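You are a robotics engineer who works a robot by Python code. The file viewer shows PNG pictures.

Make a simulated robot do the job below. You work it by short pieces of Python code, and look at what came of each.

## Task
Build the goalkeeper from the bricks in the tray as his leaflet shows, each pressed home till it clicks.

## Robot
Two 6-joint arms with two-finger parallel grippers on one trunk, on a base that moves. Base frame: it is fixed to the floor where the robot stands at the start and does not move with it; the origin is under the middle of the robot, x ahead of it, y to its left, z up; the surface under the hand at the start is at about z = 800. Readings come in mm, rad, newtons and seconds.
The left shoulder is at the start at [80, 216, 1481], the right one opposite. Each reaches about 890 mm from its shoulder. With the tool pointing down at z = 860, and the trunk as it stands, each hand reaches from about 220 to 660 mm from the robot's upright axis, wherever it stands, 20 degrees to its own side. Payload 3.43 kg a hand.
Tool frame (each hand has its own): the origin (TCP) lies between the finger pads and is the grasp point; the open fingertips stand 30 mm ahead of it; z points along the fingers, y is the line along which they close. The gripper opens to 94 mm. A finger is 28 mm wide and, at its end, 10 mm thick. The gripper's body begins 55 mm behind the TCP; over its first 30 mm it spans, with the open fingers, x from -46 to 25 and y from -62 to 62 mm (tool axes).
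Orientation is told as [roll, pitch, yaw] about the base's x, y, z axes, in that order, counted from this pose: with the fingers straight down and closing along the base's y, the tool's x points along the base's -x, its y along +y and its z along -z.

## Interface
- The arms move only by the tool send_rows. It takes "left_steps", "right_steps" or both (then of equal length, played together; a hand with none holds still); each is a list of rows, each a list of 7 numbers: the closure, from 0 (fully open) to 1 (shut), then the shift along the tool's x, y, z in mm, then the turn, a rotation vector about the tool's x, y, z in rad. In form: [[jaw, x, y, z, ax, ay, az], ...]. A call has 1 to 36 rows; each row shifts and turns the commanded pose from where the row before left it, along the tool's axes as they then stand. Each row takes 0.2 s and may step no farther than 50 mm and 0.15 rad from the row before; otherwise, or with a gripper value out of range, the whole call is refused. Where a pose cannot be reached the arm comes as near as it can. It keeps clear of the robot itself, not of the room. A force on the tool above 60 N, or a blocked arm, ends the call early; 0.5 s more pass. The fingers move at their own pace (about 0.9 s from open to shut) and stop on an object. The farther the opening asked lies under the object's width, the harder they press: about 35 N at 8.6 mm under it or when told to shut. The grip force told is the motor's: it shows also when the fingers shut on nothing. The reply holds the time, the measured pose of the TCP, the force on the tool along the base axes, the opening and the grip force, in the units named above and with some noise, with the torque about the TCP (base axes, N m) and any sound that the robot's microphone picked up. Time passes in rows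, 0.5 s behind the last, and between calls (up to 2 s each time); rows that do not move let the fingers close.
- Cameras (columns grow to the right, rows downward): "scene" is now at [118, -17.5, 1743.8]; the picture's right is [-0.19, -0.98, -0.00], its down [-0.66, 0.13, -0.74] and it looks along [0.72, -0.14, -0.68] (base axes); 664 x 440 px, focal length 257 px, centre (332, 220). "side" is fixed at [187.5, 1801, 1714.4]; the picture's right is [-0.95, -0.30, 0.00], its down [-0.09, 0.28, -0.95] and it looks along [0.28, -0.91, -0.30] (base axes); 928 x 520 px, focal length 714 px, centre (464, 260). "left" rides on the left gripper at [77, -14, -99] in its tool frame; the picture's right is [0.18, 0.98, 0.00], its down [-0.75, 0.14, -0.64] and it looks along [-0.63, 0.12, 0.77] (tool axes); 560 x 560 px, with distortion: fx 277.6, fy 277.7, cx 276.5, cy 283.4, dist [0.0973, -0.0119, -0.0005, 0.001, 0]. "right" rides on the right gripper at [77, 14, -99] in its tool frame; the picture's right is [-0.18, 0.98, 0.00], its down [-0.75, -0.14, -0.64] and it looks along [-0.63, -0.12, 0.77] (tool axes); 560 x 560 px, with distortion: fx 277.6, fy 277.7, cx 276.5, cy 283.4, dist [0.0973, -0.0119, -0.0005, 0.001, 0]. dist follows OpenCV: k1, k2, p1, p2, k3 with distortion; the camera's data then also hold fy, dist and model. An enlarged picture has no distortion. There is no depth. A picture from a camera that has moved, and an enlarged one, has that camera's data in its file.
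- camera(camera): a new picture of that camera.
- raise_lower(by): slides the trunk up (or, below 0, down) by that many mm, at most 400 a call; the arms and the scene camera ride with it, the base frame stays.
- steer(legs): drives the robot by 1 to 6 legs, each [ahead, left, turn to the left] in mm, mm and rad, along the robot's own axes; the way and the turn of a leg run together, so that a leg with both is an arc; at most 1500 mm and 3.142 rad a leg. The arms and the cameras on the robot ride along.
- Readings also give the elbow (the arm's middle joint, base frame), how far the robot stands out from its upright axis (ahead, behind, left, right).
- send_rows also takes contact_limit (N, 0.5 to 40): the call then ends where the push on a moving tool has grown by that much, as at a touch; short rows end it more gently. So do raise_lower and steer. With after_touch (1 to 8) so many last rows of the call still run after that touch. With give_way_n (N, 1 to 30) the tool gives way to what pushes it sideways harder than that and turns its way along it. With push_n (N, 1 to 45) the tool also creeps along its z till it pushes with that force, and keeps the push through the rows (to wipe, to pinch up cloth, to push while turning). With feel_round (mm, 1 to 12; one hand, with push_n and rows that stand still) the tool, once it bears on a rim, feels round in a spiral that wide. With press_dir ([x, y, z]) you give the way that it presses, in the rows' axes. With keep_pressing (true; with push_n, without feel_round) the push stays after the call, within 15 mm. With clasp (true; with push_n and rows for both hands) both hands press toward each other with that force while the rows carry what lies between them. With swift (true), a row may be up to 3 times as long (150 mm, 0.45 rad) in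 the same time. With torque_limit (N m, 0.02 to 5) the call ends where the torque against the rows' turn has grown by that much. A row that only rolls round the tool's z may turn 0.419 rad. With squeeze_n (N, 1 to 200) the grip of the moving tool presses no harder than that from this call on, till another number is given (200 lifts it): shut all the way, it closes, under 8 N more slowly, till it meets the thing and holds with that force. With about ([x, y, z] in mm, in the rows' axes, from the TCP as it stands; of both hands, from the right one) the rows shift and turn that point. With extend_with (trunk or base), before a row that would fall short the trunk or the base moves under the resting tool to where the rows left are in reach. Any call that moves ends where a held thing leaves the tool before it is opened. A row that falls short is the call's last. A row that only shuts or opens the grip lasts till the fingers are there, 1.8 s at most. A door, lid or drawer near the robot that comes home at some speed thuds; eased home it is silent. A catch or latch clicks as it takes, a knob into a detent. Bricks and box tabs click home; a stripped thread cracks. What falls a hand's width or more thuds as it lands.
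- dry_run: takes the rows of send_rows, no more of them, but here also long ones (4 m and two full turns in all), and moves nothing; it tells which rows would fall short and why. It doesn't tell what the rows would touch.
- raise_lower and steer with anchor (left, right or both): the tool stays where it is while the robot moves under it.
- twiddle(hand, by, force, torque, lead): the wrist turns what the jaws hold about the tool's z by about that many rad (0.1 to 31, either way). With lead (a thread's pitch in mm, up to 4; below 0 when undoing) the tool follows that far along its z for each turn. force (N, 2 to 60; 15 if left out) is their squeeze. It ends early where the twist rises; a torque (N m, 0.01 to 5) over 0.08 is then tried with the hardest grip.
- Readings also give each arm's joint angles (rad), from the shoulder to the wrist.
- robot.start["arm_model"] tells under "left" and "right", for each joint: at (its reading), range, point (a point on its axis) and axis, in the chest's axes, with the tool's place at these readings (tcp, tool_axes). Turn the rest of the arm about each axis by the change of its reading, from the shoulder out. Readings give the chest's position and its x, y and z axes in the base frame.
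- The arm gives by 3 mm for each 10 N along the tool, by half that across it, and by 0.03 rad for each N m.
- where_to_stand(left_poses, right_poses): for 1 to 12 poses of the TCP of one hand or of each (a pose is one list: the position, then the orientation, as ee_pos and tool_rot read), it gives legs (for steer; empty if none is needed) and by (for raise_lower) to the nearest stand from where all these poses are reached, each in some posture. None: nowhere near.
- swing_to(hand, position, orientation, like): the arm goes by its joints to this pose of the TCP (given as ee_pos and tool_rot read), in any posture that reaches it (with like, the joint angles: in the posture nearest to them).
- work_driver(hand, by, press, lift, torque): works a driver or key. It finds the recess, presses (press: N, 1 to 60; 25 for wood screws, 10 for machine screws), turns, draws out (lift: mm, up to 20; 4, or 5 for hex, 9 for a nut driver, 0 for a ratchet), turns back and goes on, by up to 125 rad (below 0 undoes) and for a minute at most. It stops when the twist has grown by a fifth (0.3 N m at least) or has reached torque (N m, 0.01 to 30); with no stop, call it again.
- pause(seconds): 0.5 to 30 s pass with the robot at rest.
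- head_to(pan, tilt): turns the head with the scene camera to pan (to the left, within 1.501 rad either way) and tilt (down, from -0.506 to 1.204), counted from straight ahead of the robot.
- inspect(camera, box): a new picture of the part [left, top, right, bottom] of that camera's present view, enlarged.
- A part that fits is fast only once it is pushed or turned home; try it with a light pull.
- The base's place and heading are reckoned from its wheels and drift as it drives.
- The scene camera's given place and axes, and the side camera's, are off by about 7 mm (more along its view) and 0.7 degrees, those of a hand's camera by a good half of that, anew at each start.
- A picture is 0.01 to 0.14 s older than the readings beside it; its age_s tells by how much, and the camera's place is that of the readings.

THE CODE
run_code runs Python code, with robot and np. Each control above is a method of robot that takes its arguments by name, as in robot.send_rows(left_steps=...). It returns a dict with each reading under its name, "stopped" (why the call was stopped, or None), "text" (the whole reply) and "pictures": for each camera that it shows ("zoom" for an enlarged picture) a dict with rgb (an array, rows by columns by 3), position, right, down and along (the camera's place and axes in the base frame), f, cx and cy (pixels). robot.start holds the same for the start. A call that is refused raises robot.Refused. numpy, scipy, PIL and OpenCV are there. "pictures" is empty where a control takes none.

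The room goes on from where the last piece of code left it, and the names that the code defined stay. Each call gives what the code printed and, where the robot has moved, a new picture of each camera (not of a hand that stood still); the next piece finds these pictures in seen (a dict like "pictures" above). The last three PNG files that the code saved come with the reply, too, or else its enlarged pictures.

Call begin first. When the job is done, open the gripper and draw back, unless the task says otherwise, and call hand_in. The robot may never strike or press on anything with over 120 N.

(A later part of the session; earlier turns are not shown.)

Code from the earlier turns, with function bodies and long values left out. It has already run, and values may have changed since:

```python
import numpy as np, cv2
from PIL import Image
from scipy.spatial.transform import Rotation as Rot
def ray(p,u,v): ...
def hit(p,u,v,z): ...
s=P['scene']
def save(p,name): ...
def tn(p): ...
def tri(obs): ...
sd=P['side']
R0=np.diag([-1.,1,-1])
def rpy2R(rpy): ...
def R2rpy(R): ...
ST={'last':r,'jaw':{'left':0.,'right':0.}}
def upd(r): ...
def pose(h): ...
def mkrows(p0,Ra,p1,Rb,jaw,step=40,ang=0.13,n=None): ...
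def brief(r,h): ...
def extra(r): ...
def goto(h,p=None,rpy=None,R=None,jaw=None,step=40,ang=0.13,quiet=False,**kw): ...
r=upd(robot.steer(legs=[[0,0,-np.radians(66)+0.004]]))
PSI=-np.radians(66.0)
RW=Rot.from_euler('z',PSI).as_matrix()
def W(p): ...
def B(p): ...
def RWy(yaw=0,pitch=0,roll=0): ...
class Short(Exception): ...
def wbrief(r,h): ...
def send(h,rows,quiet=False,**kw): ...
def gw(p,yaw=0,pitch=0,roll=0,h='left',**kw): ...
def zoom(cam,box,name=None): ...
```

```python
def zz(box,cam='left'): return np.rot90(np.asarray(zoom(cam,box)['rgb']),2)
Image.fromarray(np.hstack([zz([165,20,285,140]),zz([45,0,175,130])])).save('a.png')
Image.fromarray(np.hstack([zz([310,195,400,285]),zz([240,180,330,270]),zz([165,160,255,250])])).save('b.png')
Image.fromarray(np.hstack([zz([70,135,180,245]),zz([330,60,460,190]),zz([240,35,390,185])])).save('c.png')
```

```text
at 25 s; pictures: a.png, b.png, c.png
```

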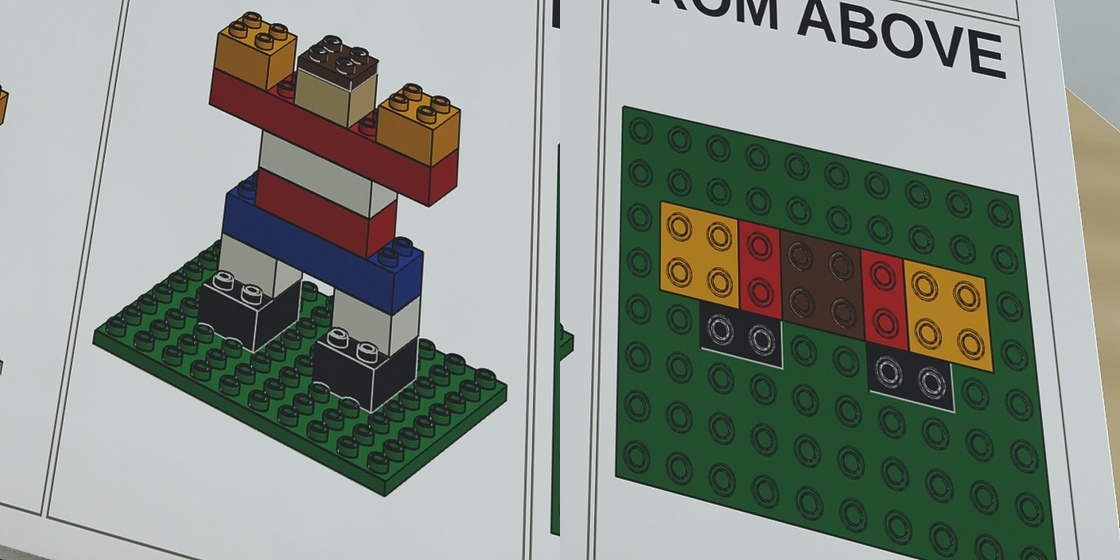

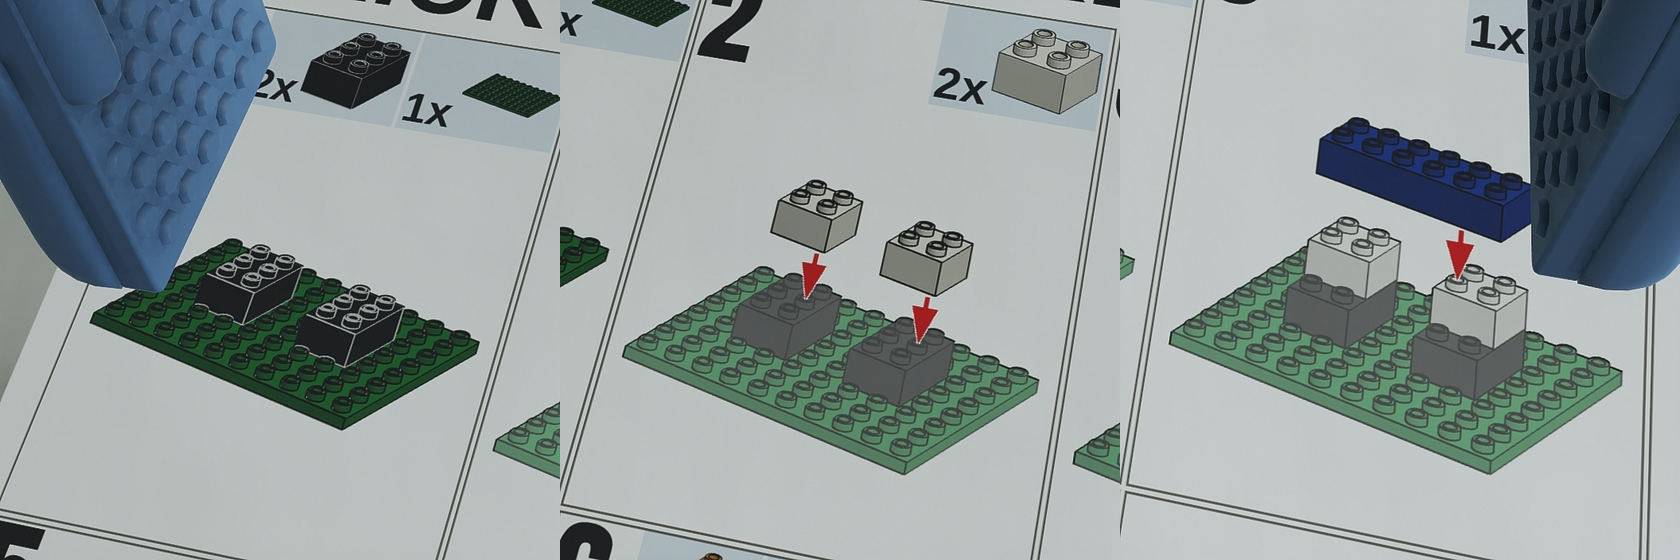

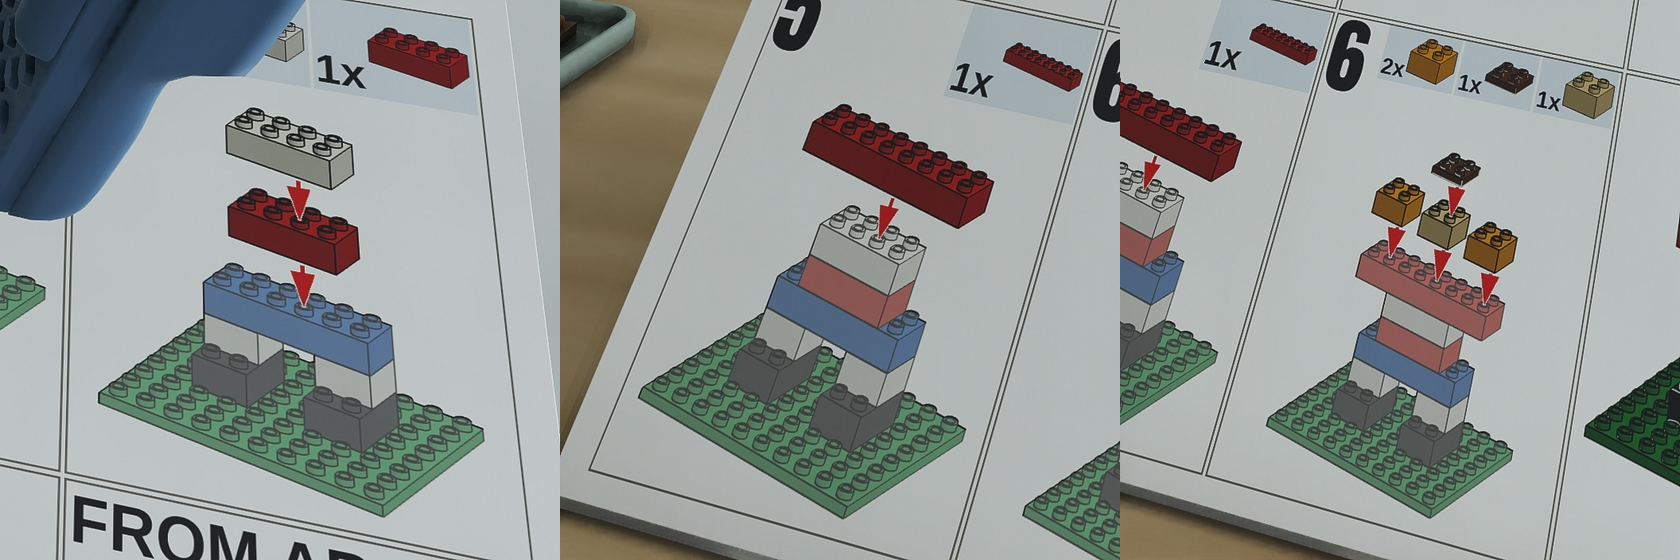

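```python
gw([480,150,1030],yaw=-0.1,pitch=-0.3)
gw([480,300,1020],yaw=0)
gw([150,-530,995],yaw=-0.5,h='right')
r=upd(robot.steer(legs=[[220,250,0]])); print(r['text'])
print(W([r['robot x, y, heading'][0],r['robot x, y, heading'][1],0]))
```

```text
t=26.5 left W=[ 478.4  153.3 1027.5] rpy=[ 0.001 -0.301 -0.102] F=[ 0.3  0.5 -0.6] T=[-0.03  0.01  0.  ] w=94.0 ff=0.1 stop=None 
t=28.3 left W=[ 479.9  298.  1017.1] rpy=[0.002 0.003 0.002] F=[ 0.2  1.1 -1.6] T=[0.01 0.01 0.  ] w=94.0 ff=0.0 stop=None 
t=29.9 right W=[ 151.8 -529.7  995.6] rpy=[ 0.003  0.004 -0.494] F=[0.9 0.4 0.6] T=[0.   0.01 0.  ] w=94.0 ff=0.1 stop=None 
t: 32.5
left_ee_pos: [778.3, -416.4, 1018.6]
left_tool_rot: [0.004, 0.001, -1.152]
left_ft_force: [0.4, 0.1, -0.5]
left_torque: [0.0, -0.05, 0.01]
left_gripper_width: 94.0
left_finger_force: 0.1
left_joint angles: [0.209, 0.176, 0.0, 1.803, -0.005, -1.981, -0.202]
left_elbow: [601.7, -167.7, 1131.3]
right_ee_pos: [-110.8, -452.2, 995.2]
right_tool_rot: [0.005, 0.003, -1.656]
right_ft_force: [-0.3, 0.2, -0.8]
right_torque: [0.0, -0.02, -0.01]
right_gripper_width: 94.0
right_finger_force: 0.1
right_joint angles: [1.337, -0.063, 0.0, 2.016, 0.0, -1.957, -0.84]
right_elbow: [135.3, -269.6, 1117.3]
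trunk travel left (down, up): [-812.0, 28.0]
robot x, y, heading: [312.7, -97.4, -1.161]
stands out: [522.0, 394.0, 364.0, 592.0]
chest position: [310.3, -98.0, 1480.4]
chest axes: [[0.3989, -0.917, 0.0014], [0.917, 0.3989, 0.0019], [-0.0023, 0.0006, 1.0]]
head pan, tilt: [0.002, 0.85]
[216.166 246.05    0.   ]
at 33 s; pictures: scene, right, left, side
```

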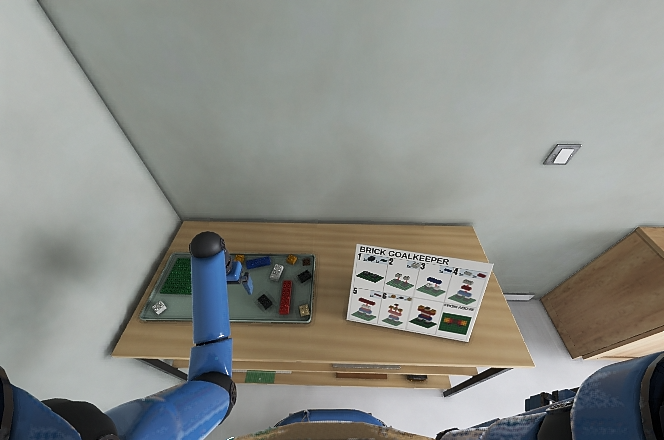

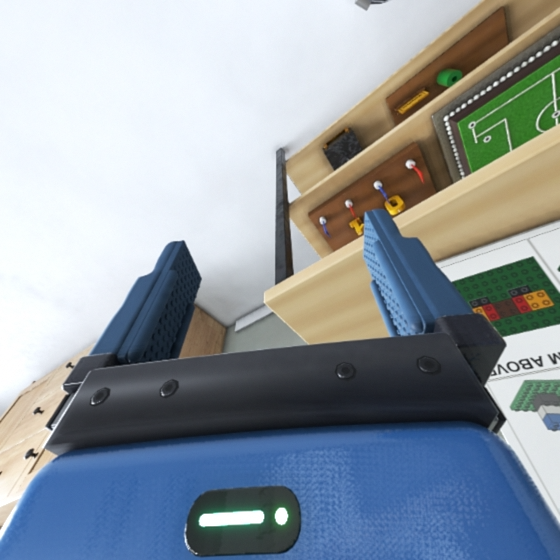

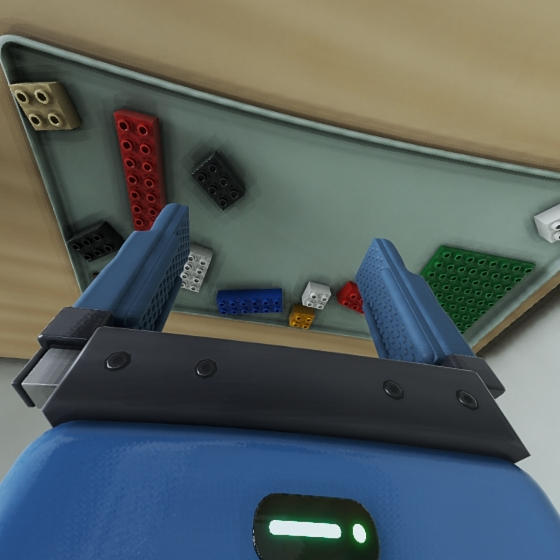

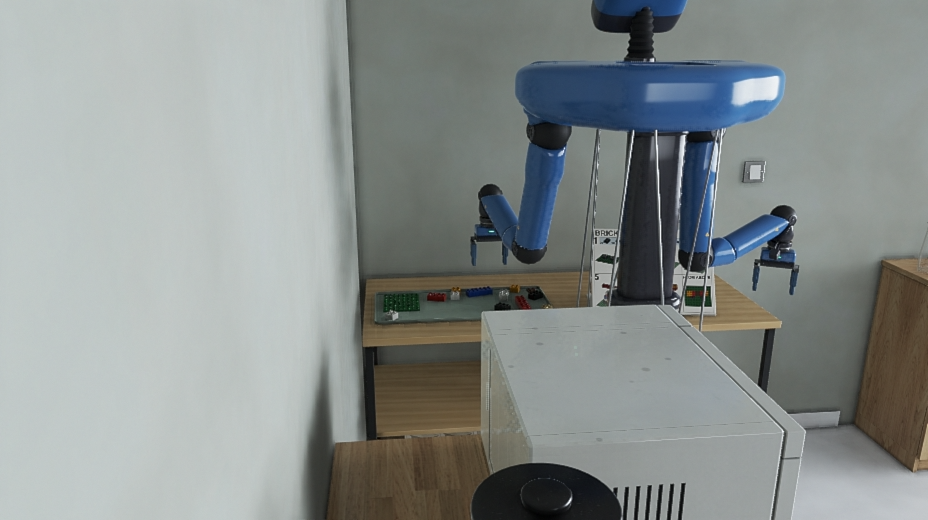

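```python
gw([580,700,1010],yaw=-0.6)
gw([430,780,1010],yaw=-1.5)
```

```text
t=34.1 left W=[ 580.5  701.8 1009.5] rpy=[-0.001 -0.001 -0.603] F=[-0.3  0.   1. ] T=[ 0.03  0.03 -0.03] w=94.0 ff=0.1 stop=None 
t=35.9 left W=[ 428.8  777.7 1010.8] rpy=[ 0.005  0.    -1.496] F=[-1.2  0.1  0.3] T=[-0.03  0.07  0.03] w=94.0 ff=0.1 stop=None
at 36 s; pictures: scene, left, side
```

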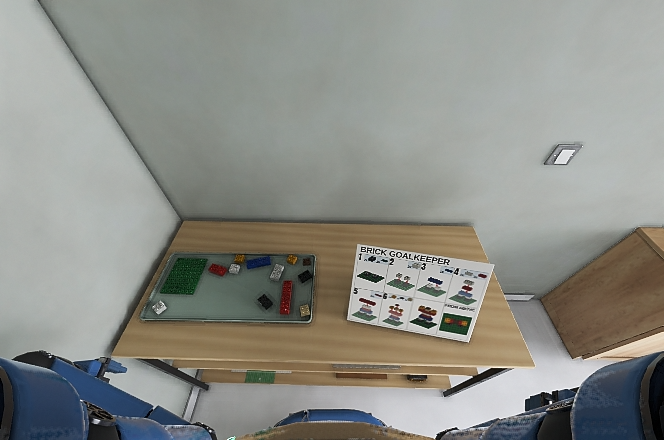

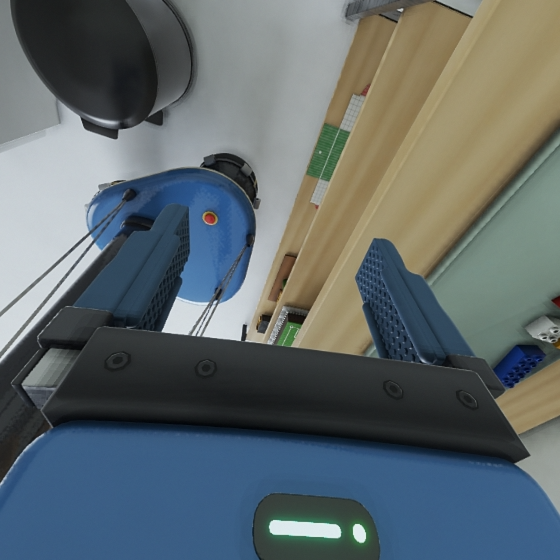

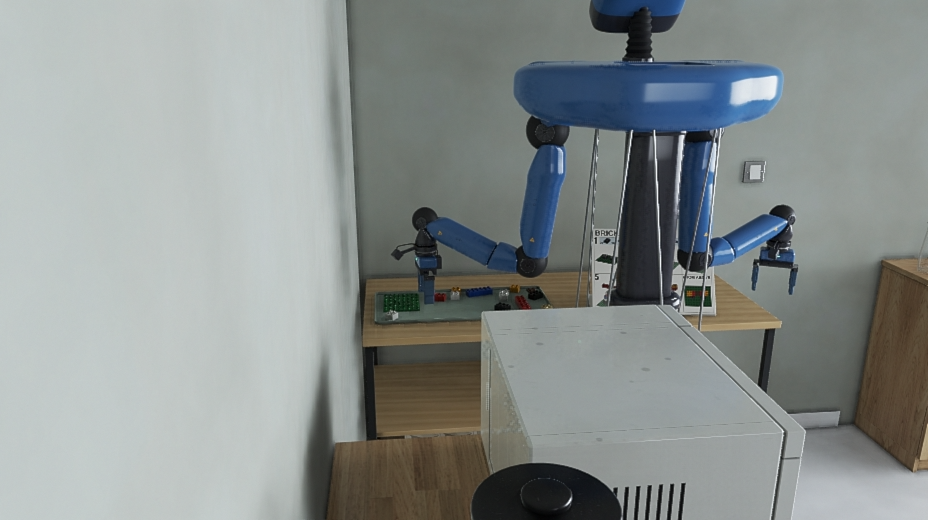

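```python
l4=seen['left']
for z in (100,160,250):
    print(z,[W(hit(l4,u,v,z))[:2].round() for u,v in [(259,203),(255,180),(240,158),(222,153),(203,160),(185,168),(140,177),(100,186),(86,205),(240,285)]])
print('pedal',[W(hit(l4,u,v,15))[:2].round() for u,v in [(162,124),(147,122)]])
print('bin',[W(hit(l4,u,v,0))[:2].round() for u,v in [(193,50),(188,85),(165,108)]])
print('bin tab',[W(hit(l4,u,v,300))[:2].round() for u,v in [(117,138),(84,128)]])
print('shelf',[W(hit(l4,u,v,150))[:2].round() for u,v in [(360,20),(300,190),(250,330)]],'foot',W(hit(l4,346,14,0)))
```

```text
100 [array([462., 404.]), array([430., 483.]), array([366., 541.]), array([305., 540.]), array([246., 501.]), array([188., 458.]), array([ 40., 384.]), array([-94., 313.]), array([-152.,  223.]), array([462., -18.])]
160 [array([459., 430.]), array([428., 505.]), array([368., 560.]), array([311., 559.]), array([256., 522.]), array([202., 482.]), array([ 62., 412.]), array([-64., 345.]), array([-119.,  260.]), array([458.,  34.])]
250 [array([454., 470.]), array([427., 538.]), array([372., 588.]), array([321., 587.]), array([270., 554.]), array([221., 517.]), array([ 95., 454.]), array([-19., 393.]), array([-69., 316.]), array([454., 111.])]
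pedal [array([ 92., 548.]), array([ 45., 540.])]
bin [array([181., 761.]), array([169., 675.]), array([ 98., 593.])]
bin tab [array([ 66., 563.]), array([ -8., 563.])]
shelf [array([600., 929.]), array([588., 508.]), array([ 563., -267.])] foot [586.877 941.667   0.   ]
at 36 s; pictures: none, as the robot has not moved
```

```python
gw([450,700,1020],yaw=-1.3)
r=upd(robot.steer(legs=[[78,98,0]])); print(r['text'])
print(W([r['robot x, y, heading'][0],r['robot x, y, heading'][1],0]))
```

```text
t=37.4 left W=[ 446.9  718.6 1015.2] rpy=[ 0.003  0.01  -1.347] F=[ 0.6 -0.4 -0.7] T=[ 0.02 -0.01  0.04] w=94.0 ff=0.2 stop=None ['left hand out of reach, approached as far as the arm can: row 3 (row 3: joint 5 at its end (1 is at the shoulder); short by 19.0 mm and 0.052 rad)']
Traceback (most recent call last):
  File "code15", line 2, in <module>
    gw([450,700,1020],yaw=-1.3)
    ~~^^^^^^^^^^^^^^^^^^^^^^^^^
  File "code9", line 18, in gw
    r=goto(h,B(p),R=RWy(yaw,pitch,roll),**kw)
  File "code5", line 33, in goto
    r=send(h,rows[:36],quiet=quiet,**kw);rows=rows[36:]
  File "code9", line 15, in send
    if any('out of reach' in x for x in ex): raise Short(ex)
                                             ^^^^^^^^^^^^^^^
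Short: ['left hand out of reach, approached as far as the arm can: row 3 (row 3: joint 5 at its end (1 is at the shoulder); short by 19.0 mm and 0.052 rad)']
at 37 s; pictures: scene, left, side
```

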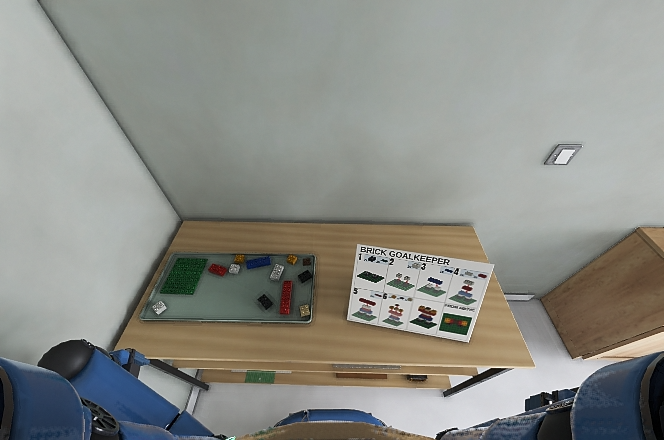

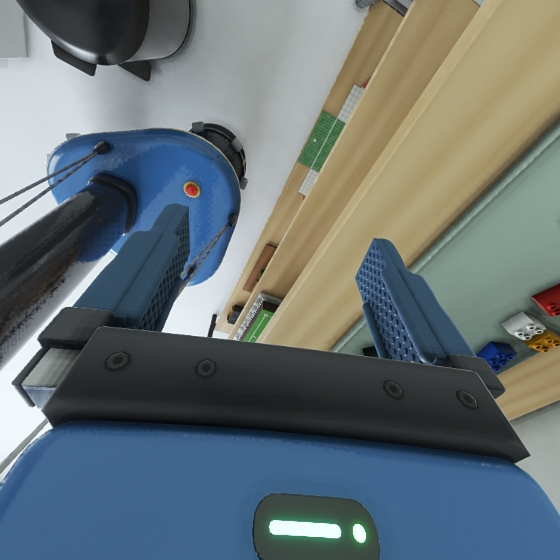

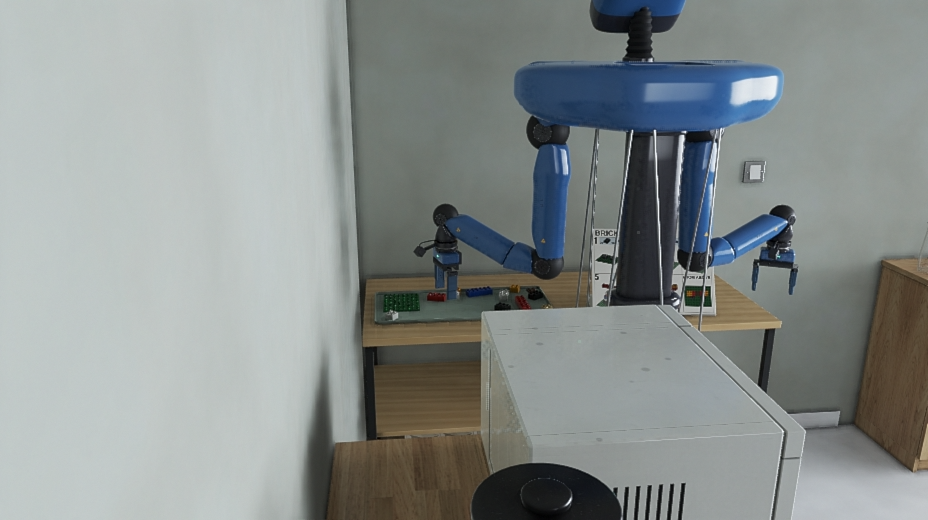

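```python
def shoulder(h='left'):
    r=ST['last'];c=np.array(r['chest position']);A=np.array(r['chest axes'])
    return W(c+A[0]*79.7+A[1]*(215.8 if h=='left' else -215.5))
def zrange(x,y,h='left'):
    s=shoulder(h);d=np.hypot(x-s[0],y-s[1])
    return s[2]-205-np.sqrt(max(0,680**2-d*d)), s[2]-205-np.sqrt(364.4**2-min(364,abs(d-303))**2)+99
gw([447,740,1000],yaw=-1.35)
r=upd(robot.steer(legs=[[78,98,0]])); print(r['text'])
print(W([r['robot x, y, heading'][0],r['robot x, y, heading'][1],0]),shoulder())
for p in [(805,860),(750,860),(860,860),(670,360),(880,360),(870,400),(670,890)]: print(p,zrange(*p))
```

```text
t=38.1 left W=[ 446.8  740.9 1000. ] rpy=[-0.001 -0.003 -1.348] F=[-0.2 -0.5 -0.3] T=[ 0.   -0.02 -0.02] w=94.0 ff=0.0 stop=None 
t: 39.9
left_ee_pos: [978.9, -140.3, 998.8]
left_tool_rot: [-0.004, 0.001, -2.501]
left_ft_force: [0.3, -0.1, -0.3]
left_torque: [-0.01, 0.01, -0.01]
left_gripper_width: 94.0
left_finger_force: 0.1
left_joint angles: [1.098, -0.082, 0.0, 2.053, -0.002, -1.97, -2.438]
left_elbow: [671.2, -121.9, 1116.5]
right_ee_pos: [12.2, -484.8, 996.3]
right_tool_rot: [0.002, 0.004, -1.658]
right_ft_force: [0.0, -0.2, -0.1]
right_torque: [0.02, -0.02, 0.0]
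right_gripper_width: 94.0
right_finger_force: 0.0
right_joint angles: [1.335, -0.063, 0.0, 2.016, 0.0, -1.958, -0.84]
right_elbow: [258.8, -301.7, 1120.0]
trunk travel left (down, up): [-812.0, 28.0]
robot x, y, heading: [436.7, -129.9, -1.158]
stands out: [305.0, 407.0, 596.0, 589.0]
chest position: [437.0, -134.1, 1480.3]
chest axes: [[0.3976, -0.9176, -0.0009], [0.9176, 0.3976, -0.0012], [0.0015, -0.0003, 1.0]]
head pan, tilt: [0.002, 0.852]
[296.291 346.11    0.   ] [ 382.106  559.677 1479.969]
(805, 860) (np.float64(835.2341784930683), np.float64(1080.2554961105402))
(750, 860) (np.float64(788.2863830401674), np.float64(1052.6684664276443))
(860, 860) (np.float64(895.7283570839849), np.float64(1120.1110890335276))
(670, 360) (np.float64(692.1772765088489), np.float64(1012.6602836902407))
(880, 360) (np.float64(857.0802310054694), np.float64(1094.1608771474434))
(870, 400) (np.float64(829.0284095846297), np.float64(1076.4180400325035))
(670, 890) (np.float64(754.9656246184479), np.float64(1035.5680122951542))
at 40 s; pictures: scene, right, left, side
```

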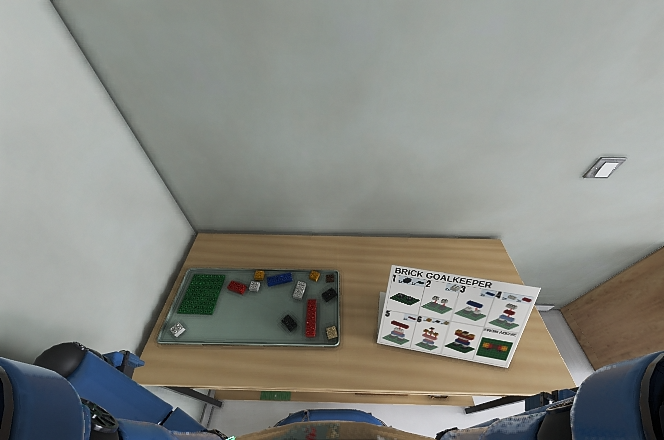

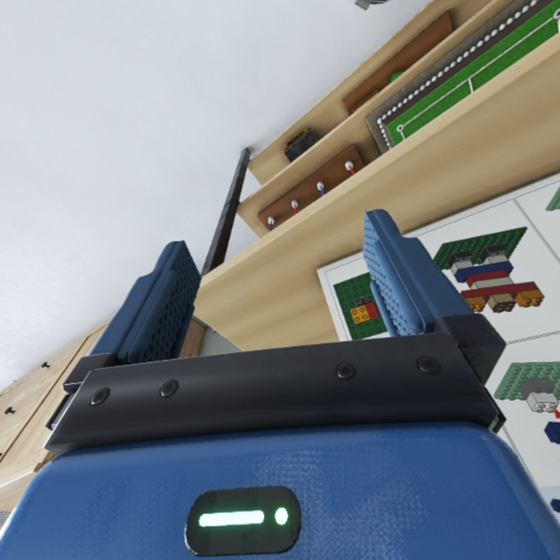

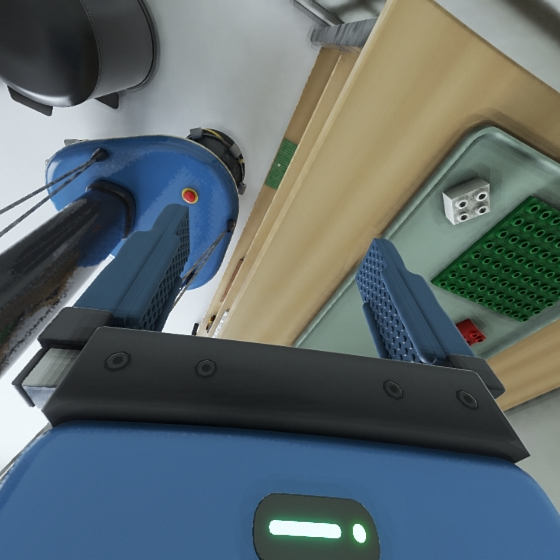

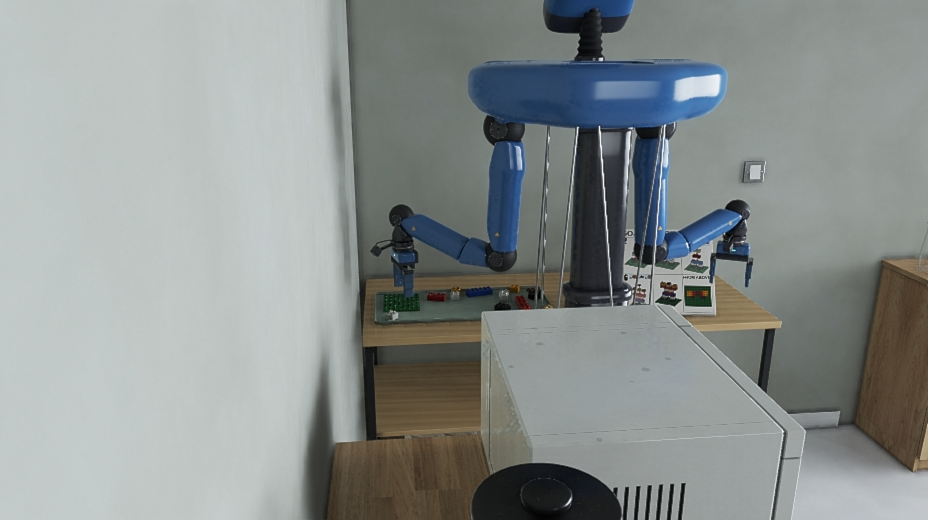

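```python
r=upd(robot.raise_lower(by=-60)); print(wbrief(r,'left'),wbrief(r,'right'))
gw([680,800,950],yaw=-0.5)
gw([810,850,950],yaw=0)
def hold(h='left',n=2,quiet=True,**kw): return send(h,[[ST['jaw'][h],0,0,0,0,0,0]]*n,quiet=quiet,**kw)
r=hold(quiet=False)
p=zoom('left',[130,20,430,320],'a.png')
print({k:v for k,v in p.items() if k!='rgb'},p['rgb'].shape)
```

```text
t=41.2 left W=[526.7 835.4 940.2] rpy=[-0.002  0.003 -1.349] F=[-0.9 -0.4 -0.6] T=[-0.04 -0.   -0.02] w=94.0 ff=0.1 stop=None t=41.2 right W=[ 448.  -186.9  936.4] rpy=[ 0.003  0.004 -0.506] F=[ 0.2  0.1 -0.3] T=[-0.03 -0.04 -0.01] w=94.0 ff=0.0 stop=None
t=43.8 left W=[678.4 800.7 948.5] rpy=[ 0.002 -0.001 -0.501] F=[ 0.1 -0.   0.5] T=[-0.06 -0.03  0.  ] w=94.0 ff=0.1 stop=None 
t=45.1 left W=[811.4 851.9 952.6] rpy=[-0.008  0.    -0.001] F=[ 0.1 -0.6  0.5] T=[ 0.01 -0.    0.01] w=94.0 ff=0.1 stop=None 
t=45.6 left W=[811.1 850.7 952.6] rpy=[-0.008  0.002 -0.001] F=[ 0.4 -0.6  0.8] T=[ 0.01 -0.   -0.01] w=94.0 ff=0.0 stop=None 
{'position': array([1062.8, -329.7, 1052.7]), 'right': array([ 0.824,  0.567, -0.008]), 'down': array([ 0.44, -0.63,  0.64]), 'along': array([ 0.358, -0.531, -0.768]), 'f': 532.4, 'cx': 274.1, 'cy': 480.8, 'age_s': 0.023} (560, 560, 3)
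at 46 s; pictures: scene, right, left, side, a.png
```

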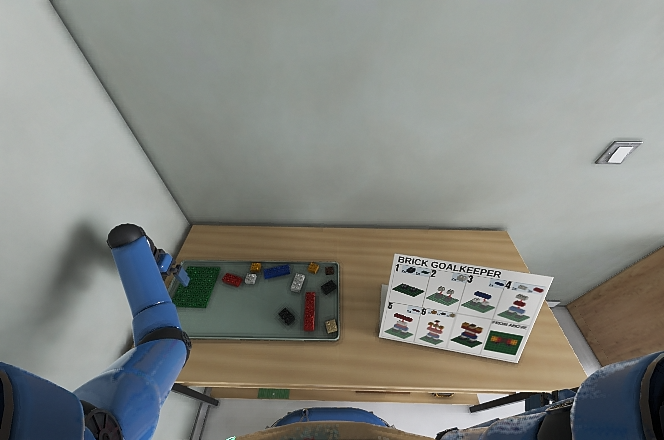

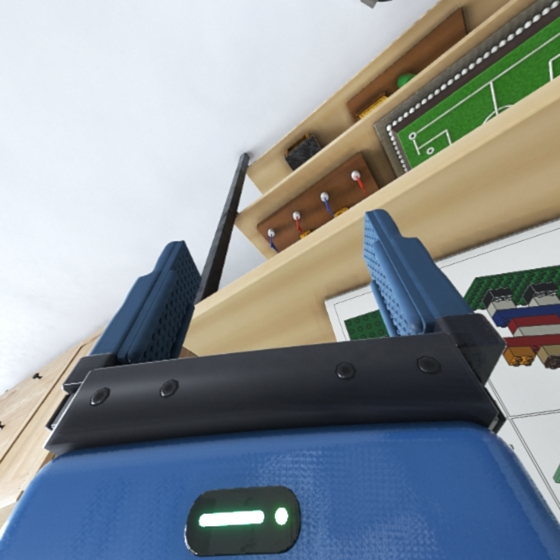

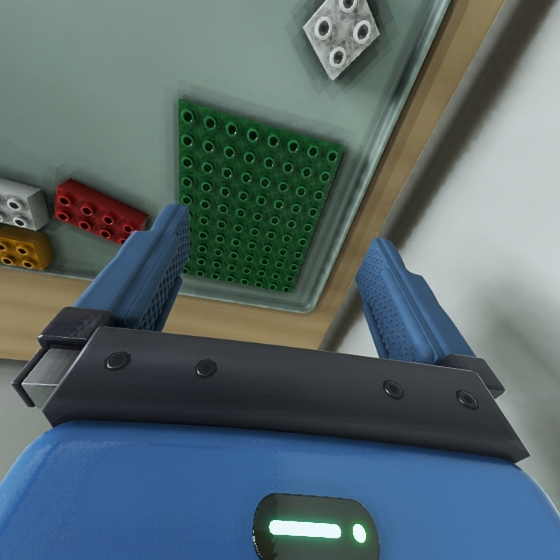

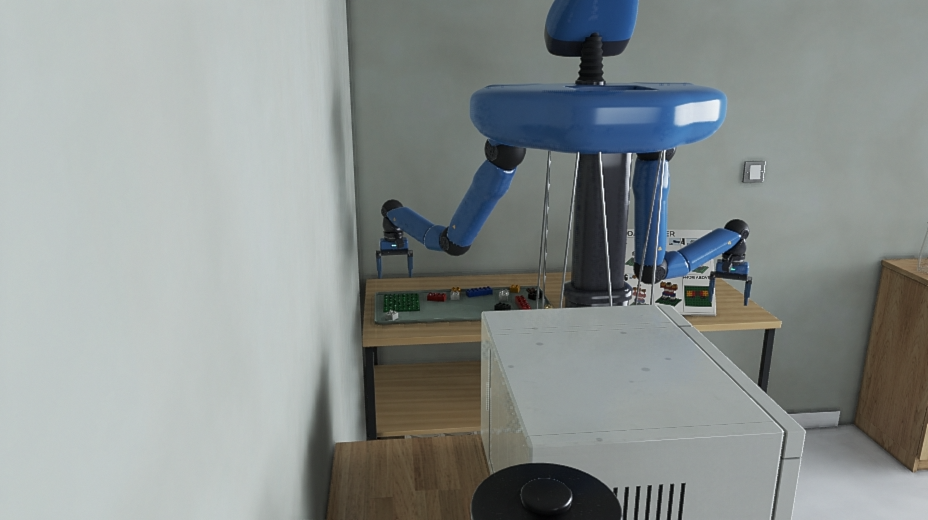

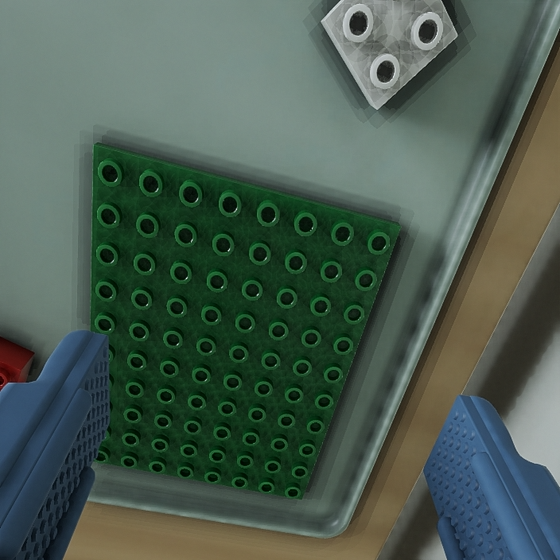

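```python
print([repr(float(x)) for x in p['right']],[repr(float(x)) for x in p['position']])
CAL={'left':np.zeros(6),'right':np.zeros(6),'scene':np.zeros(6),'side':np.zeros(6)}
def campose(p,cal=None):
    Rc=np.array([p['right'],p['down'],p['along']],float).T
    U,_,Vt=np.linalg.svd(Rc);Rc=RW.T@U@Vt; C=W(p['position'])
    if cal is None: cal=CAL[p.get('cam','left')]
    return C+Rc@cal[:3],Rc@Rot.from_rotvec(cal[3:]).as_matrix()
def proj_c(p,Xc):
    x=Xc[...,0]/Xc[...,2];y=Xc[...,1]/Xc[...,2]
    if p.get('dist') is not None:
        k1,k2,p1,p2,k3=p['dist'];r2=x*x+y*y;k=1+k1*r2+k2*r2**2+k3*r2**3
        x,y=x*k+2*p1*x*y+p2*(r2+2*x*x),y*k+p1*(r2+2*y*y)+2*p2*x*y
    return np.stack([p['f']*x+p['cx']+PO,p.get('fy',p['f'])*y+p['cy']+PO],-1)
PO=0.0
def proj(p,X,cal=None):
    C,Rc=campose(p,cal);return proj_c(p,(np.asarray(X,float)-C)@Rc)
def rayw(p,u,v,cal=None):
    q=dict(p,right=[1,0,0],down=[0,1,0],along=[0,0,1]);d=ray(q,u-PO,v-PO)[1]
    C,Rc=campose(p,cal);return C,Rc@d
def hitw(p,u,v,z):
    o,d=rayw(p,u,v);return o+d*(z-o[2])/d[2]
def zoom(cam,box,name=None):
    p=robot.inspect(camera=cam,box=[int(round(x)) for x in box])['pictures']['zoom'];p['cam']=cam;p['rd']=ST['last']
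    if name: save(p,name)
    return p
def shot(cam='left'):
    p=robot.camera(camera=cam)['pictures'][cam];p['cam']=cam;p['rd']=ST['last'];return p
def rect(p,c,half,z,s=5):
    # top-down view, +X up, +Y left
    hx,hy=half if np.ndim(half) else (half,half)
    xs=c[0]+hx-np.arange(int(2*hx*s)+1)/s; ys=c[1]+hy-np.arange(int(2*hy*s)+1)/s
    X,Y=np.meshgrid(xs,ys,indexing='ij');uv=proj(p,np.stack([X,Y,np.full_like(X,z)],-1)).astype(np.float32)
    return cv2.remap(np.asarray(p['rgb']),uv[...,0],uv[...,1],cv2.INTER_CUBIC)
for z in (820,825,830,835):
    c=[hitw(p,u,v,z) for u,v in [(109,172),(379,242),(293,492),(130,468)]]
    print(z,np.round(c,1).tolist(),np.linalg.norm(c[0]-c[1])/7,np.linalg.norm(c[2]-c[1])/9)
f=shot();print('wall',[hitw(f,u,v,815).round() for u,v in [(490,40),(400,200),(330,330)]])
Image.fromarray(rect(p,(800,825),(110,100),828,4)).save('a.png')
```

```text
['0.8239', '0.5668', '-0.0077'] ['1062.8', '-329.7', '1052.7']
820 [[784.5, 779.9, 820.0], [789.8, 889.6, 820.0], [930.7, 882.8, 820.0], [930.5, 789.6, 820.0]] 15.684314859218196 15.663693464316415
825 [[783.4, 781.2, 825.0], [788.6, 888.5, 825.0], [926.4, 881.8, 825.0], [926.3, 790.6, 825.0]] 15.347307664134002 15.327129358937889
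830 [[782.3, 782.4, 830.0], [787.4, 887.3, 830.0], [922.2, 880.8, 830.0], [922.0, 791.7, 830.0]] 15.010300469049808 14.990565253559367
835 [[781.2, 783.6, 835.0], [786.2, 886.2, 835.0], [917.9, 879.8, 835.0], [917.8, 792.7, 835.0]] 14.67329327396563 14.654001148180859
wall [array([715., 963., 815.]), array([815., 959., 815.]), array([992., 953., 815.])]
at 46 s; pictures: a.png
```

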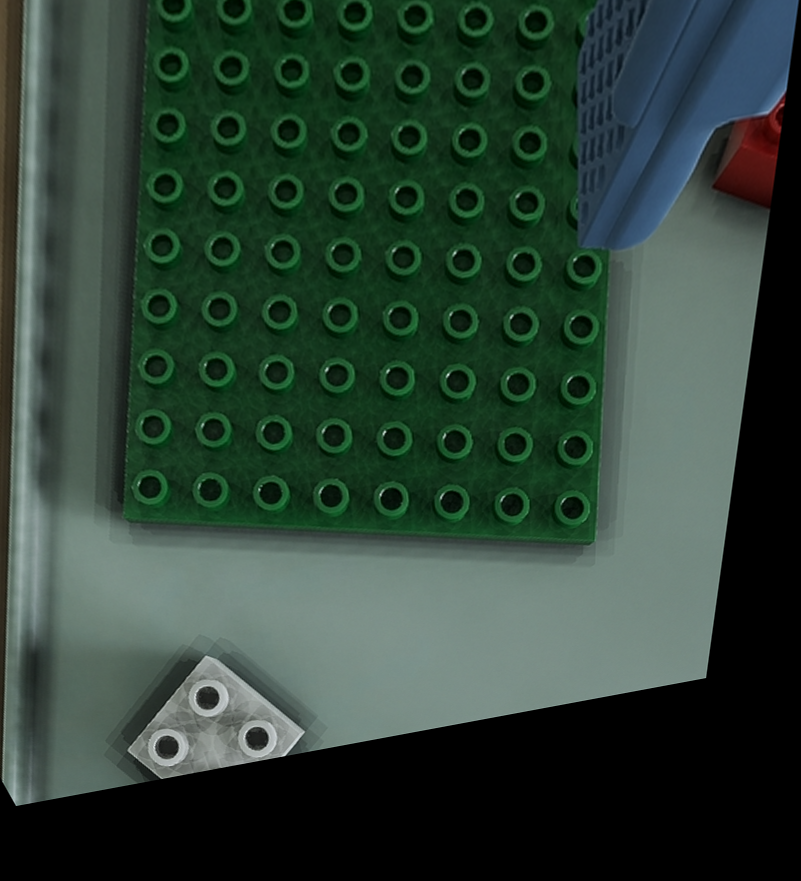

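```python
r=upd(robot.raise_lower(by=-40)); print(wbrief(r,'left'),wbrief(r,'right'),shoulder())
gw([850,825,915],yaw=0)
hold(quiet=False)
p=zoom('left',[180,20,380,220],'a.png')
p2=zoom('left',[230,80,320,170],'b.png')
```

```text
t=46.7 left W=[810.9 850.9 913.6] rpy=[-0.005  0.001 -0.001] F=[ 0.3 -0.1  0.1] T=[-0.03  0.06 -0.01] w=94.0 ff=0.0 stop=None t=46.7 right W=[ 446.6 -187.3  895.4] rpy=[ 0.003  0.004 -0.506] F=[-0.5  0.  -0.3] T=[-0.   -0.01 -0.05] w=94.0 ff=0.0 stop=None [ 378.615  557.383 1380.516]
t=47.7 left W=[849.4 824.1 913.8] rpy=[ 0.002  0.001 -0.   ] F=[ 0.3 -0.5 -0.5] T=[-0.03 -0.05  0.02] w=94.0 ff=0.1 stop=None 
t=48.2 left W=[849.7 824.  913.9] rpy=[ 0.002  0.001 -0.   ] F=[ 0.3 -0.5  0.5] T=[-0.   -0.01  0.03] w=94.0 ff=0.0 stop=None
at 48 s; pictures: scene, right, left, side, a.png, b.png
```

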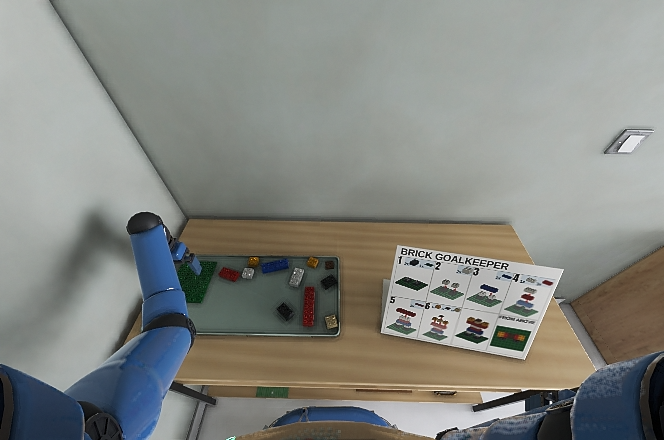

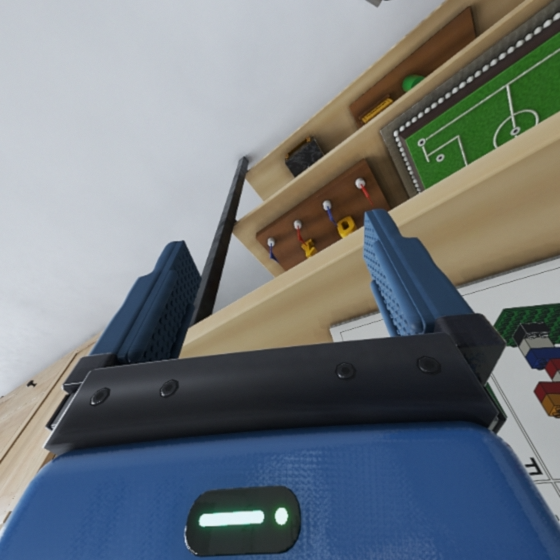

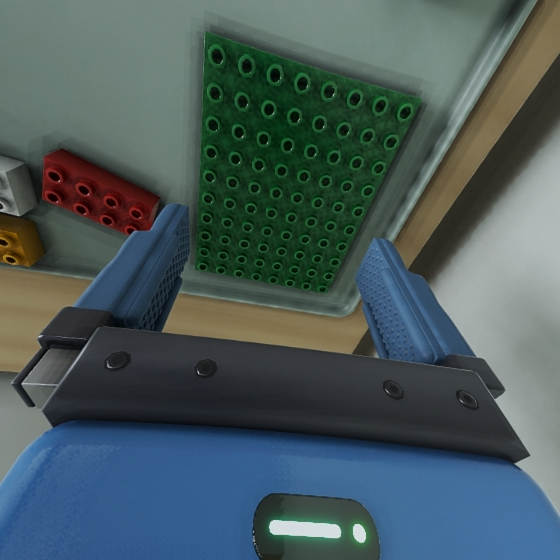

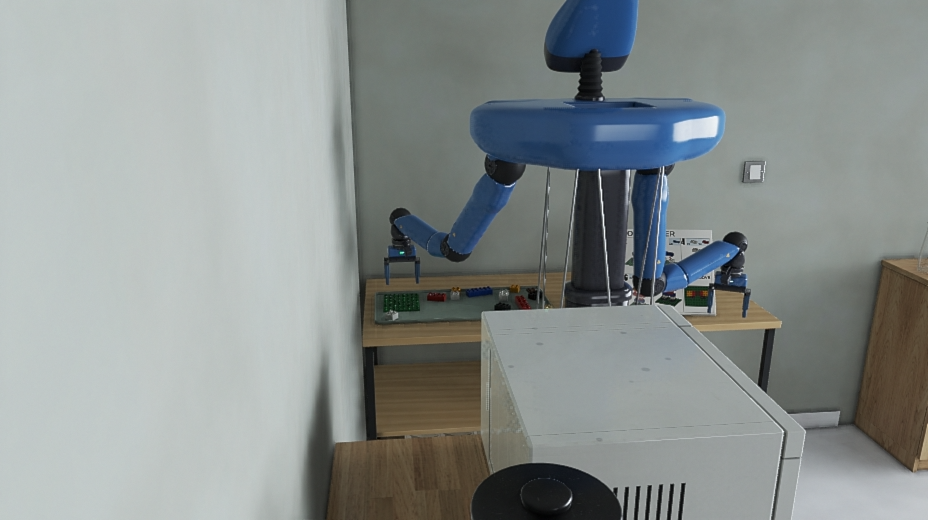

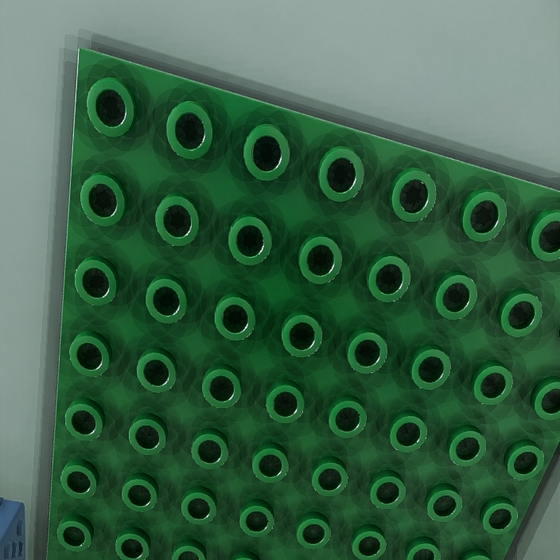

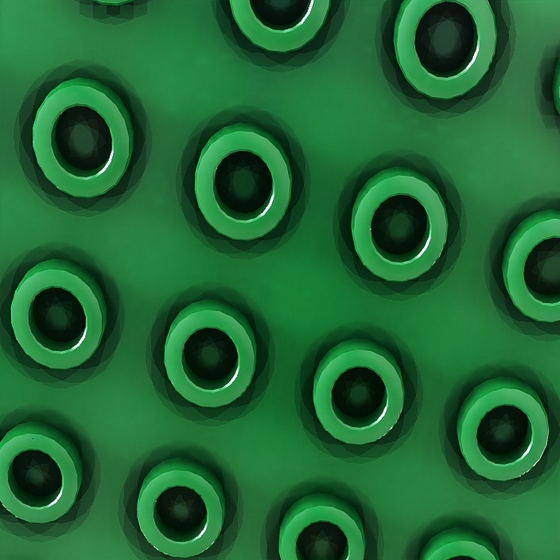

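```python
from scipy.optimize import least_squares
S_=8
def _tmpl():
    g=(np.arange(2*44+1)-44)/S_;X,Y=np.meshgrid(g,g);r=np.hypot(X,Y)
    sg=lambda x:1/(1+np.exp(-x/0.1))
    T=sg(r-2.95)*(1-0.45*sg(r-4.7)); M=((r<5.4)&(r>1.6)).astype(np.float32)
    return T.astype(np.float32),M
TM,MK=_tmpl()
def ring(p,X,search=2.5):
    half=5.5+search
    uv=proj(p,np.array([[X[0]+a*6,X[1]+b*6,X[2]] for a in(-1,1) for b in(-1,1)]));H,Wd=p['rgb'].shape[:2]
    if uv.min()<0 or uv[:,0].max()>Wd-1 or uv[:,1].max()>H-1: return None
    im=rect(p,X,half,X[2],S_).astype(np.float32).max(-1)
    im=np.minimum(im,np.percentile(im,93))
    m=cv2.matchTemplate(im,TM,cv2.TM_CCOEFF_NORMED,mask=MK);m=np.nan_to_num(m,nan=-1,posinf=-1,neginf=-1)
    i,j=np.unravel_index(m.argmax(),m.shape)
    if i in(0,m.shape[0]-1) or j in(0,m.shape[1]-1): return None
    di=0.5*(m[i-1,j]-m[i+1,j])/(m[i-1,j]-2*m[i,j]+m[i+1,j]);dj=0.5*(m[i,j-1]-m[i,j+1])/(m[i,j-1]-2*m[i,j]+m[i,j+1])
    Q=np.array([X[0]+search-(i+di)/S_,X[1]+search-(j+dj)/S_,X[2]])
    return Q,proj(p,Q),float(m[i,j])
def grid(pose_,nx,ny,pitch=16.):
    x,y,z,a=pose_[:4];c,s_=np.cos(a),np.sin(a)
    L=np.array([[(i-(nx-1)/2)*pitch,(j-(ny-1)/2)*pitch] for i in range(nx) for j in range(ny)])
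    return np.c_[x+L[:,0]*c-L[:,1]*s_,y+L[:,0]*s_+L[:,1]*c,np.full(len(L),z)]
def detect(p,G,search=2.5,thr=0.7):
    out=[]
    for k,X in enumerate(G):
        q=ring(p,X,search)
        if q and q[2]>thr: out.append((k,q[1],q[2],q[0]))
    return out
def fitgrid(p,pose0,nx,ny,search=5,thr=0.7,freez=True,mask=None,iters=2,minn=3):
    ps=np.array(pose0,float)
    for it in range(iters):
        D=detect(p,grid(ps,nx,ny),search if it==0 else 1.5,thr)
        if mask is not None: D=[d for d in D if d[0] in mask]
        if len(D)<minn: return None,len(D),None,D
        k=[d[0] for d in D];uv=np.array([d[1] for d in D])
        def res(q):
            qq=q.copy()
            if not freez: qq[2]=pose0[2]
            return (proj(p,grid(qq,nx,ny)[k])-uv).ravel()
        o=least_squares(res,ps,loss='soft_l1',f_scale=0.7,x_scale=[1,1,1,0.02]);ps=o.x
        if not freez: ps[2]=pose0[2]
    return ps,len(D),float(np.sqrt(np.mean(o.fun**2))),D
def boxfor(pts,cam='left',pad=8,f=None):
    f=f or shot(cam);uv=proj(f,pts);H,Wd=f['rgb'].shape[:2]
    lo=np.maximum(uv.min(0)-pad,0);hi=np.minimum(uv.max(0)+pad,[Wd,H]);return [lo[0],lo[1],hi[0],hi[1]]
PL=np.array([860,832,815.,-0.047])
VIEWS=[]
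def plateview():
    hold(n=2)
    p=zoom('left',boxfor(grid(PL,10,8)))
    ps,n,e,D=fitgrid(p,PL,10,8,search=6);print('fit',ps,n,e);VIEWS.append((p,D));return p
p=plateview()
gw([845,825,915],yaw=0.8);plateview()
gw([860,830,915],yaw=1.57);plateview()
gw([855,830,915],yaw=2.35);plateview()
gw([850,830,915],yaw=3.1);p=plateview();save(p,'a.png')
```

```text
fit [861.722 831.609 813.931  -0.05 ] 79 0.12403043984719414
t=50.6 left W=[845.3 824.8 915.3] rpy=[-0.003 -0.003  0.806] F=[0.3 1.  0.9] T=[0.01 0.03 0.01] w=94.0 ff=0.1 stop=None 
fit [857.756 832.267 814.412  -0.047] 73 0.11634107418097377
t=52.6 left W=[860.9 830.5 916. ] rpy=[0.008 0.004 1.568] F=[-0.7  0.4  0.1] T=[-0.01  0.01  0.  ] w=94.0 ff=0.1 stop=None 
fit [856.25  831.517 815.075  -0.05 ] 77 0.14154579182252736
t=54.9 left W=[854.2 832.2 914.2] rpy=[-0.002 -0.003  2.357] F=[1.  0.2 0.3] T=[0.01 0.01 0.  ] w=94.0 ff=0.1 stop=None 
fit [855.373 829.792 814.342  -0.046] 76 0.07383367268463208
t=57.1 left W=[849.7 829.1 915.7] rpy=[-0.001  0.002  3.098] F=[-0.  -0.1  0.1] T=[-0.    0.04  0.03] w=94.0 ff=0.0 stop=None 
fit [857.165 827.209 814.519  -0.049] 78 0.09129069580515939
at 58 s; pictures: scene, left, side, a.png
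```

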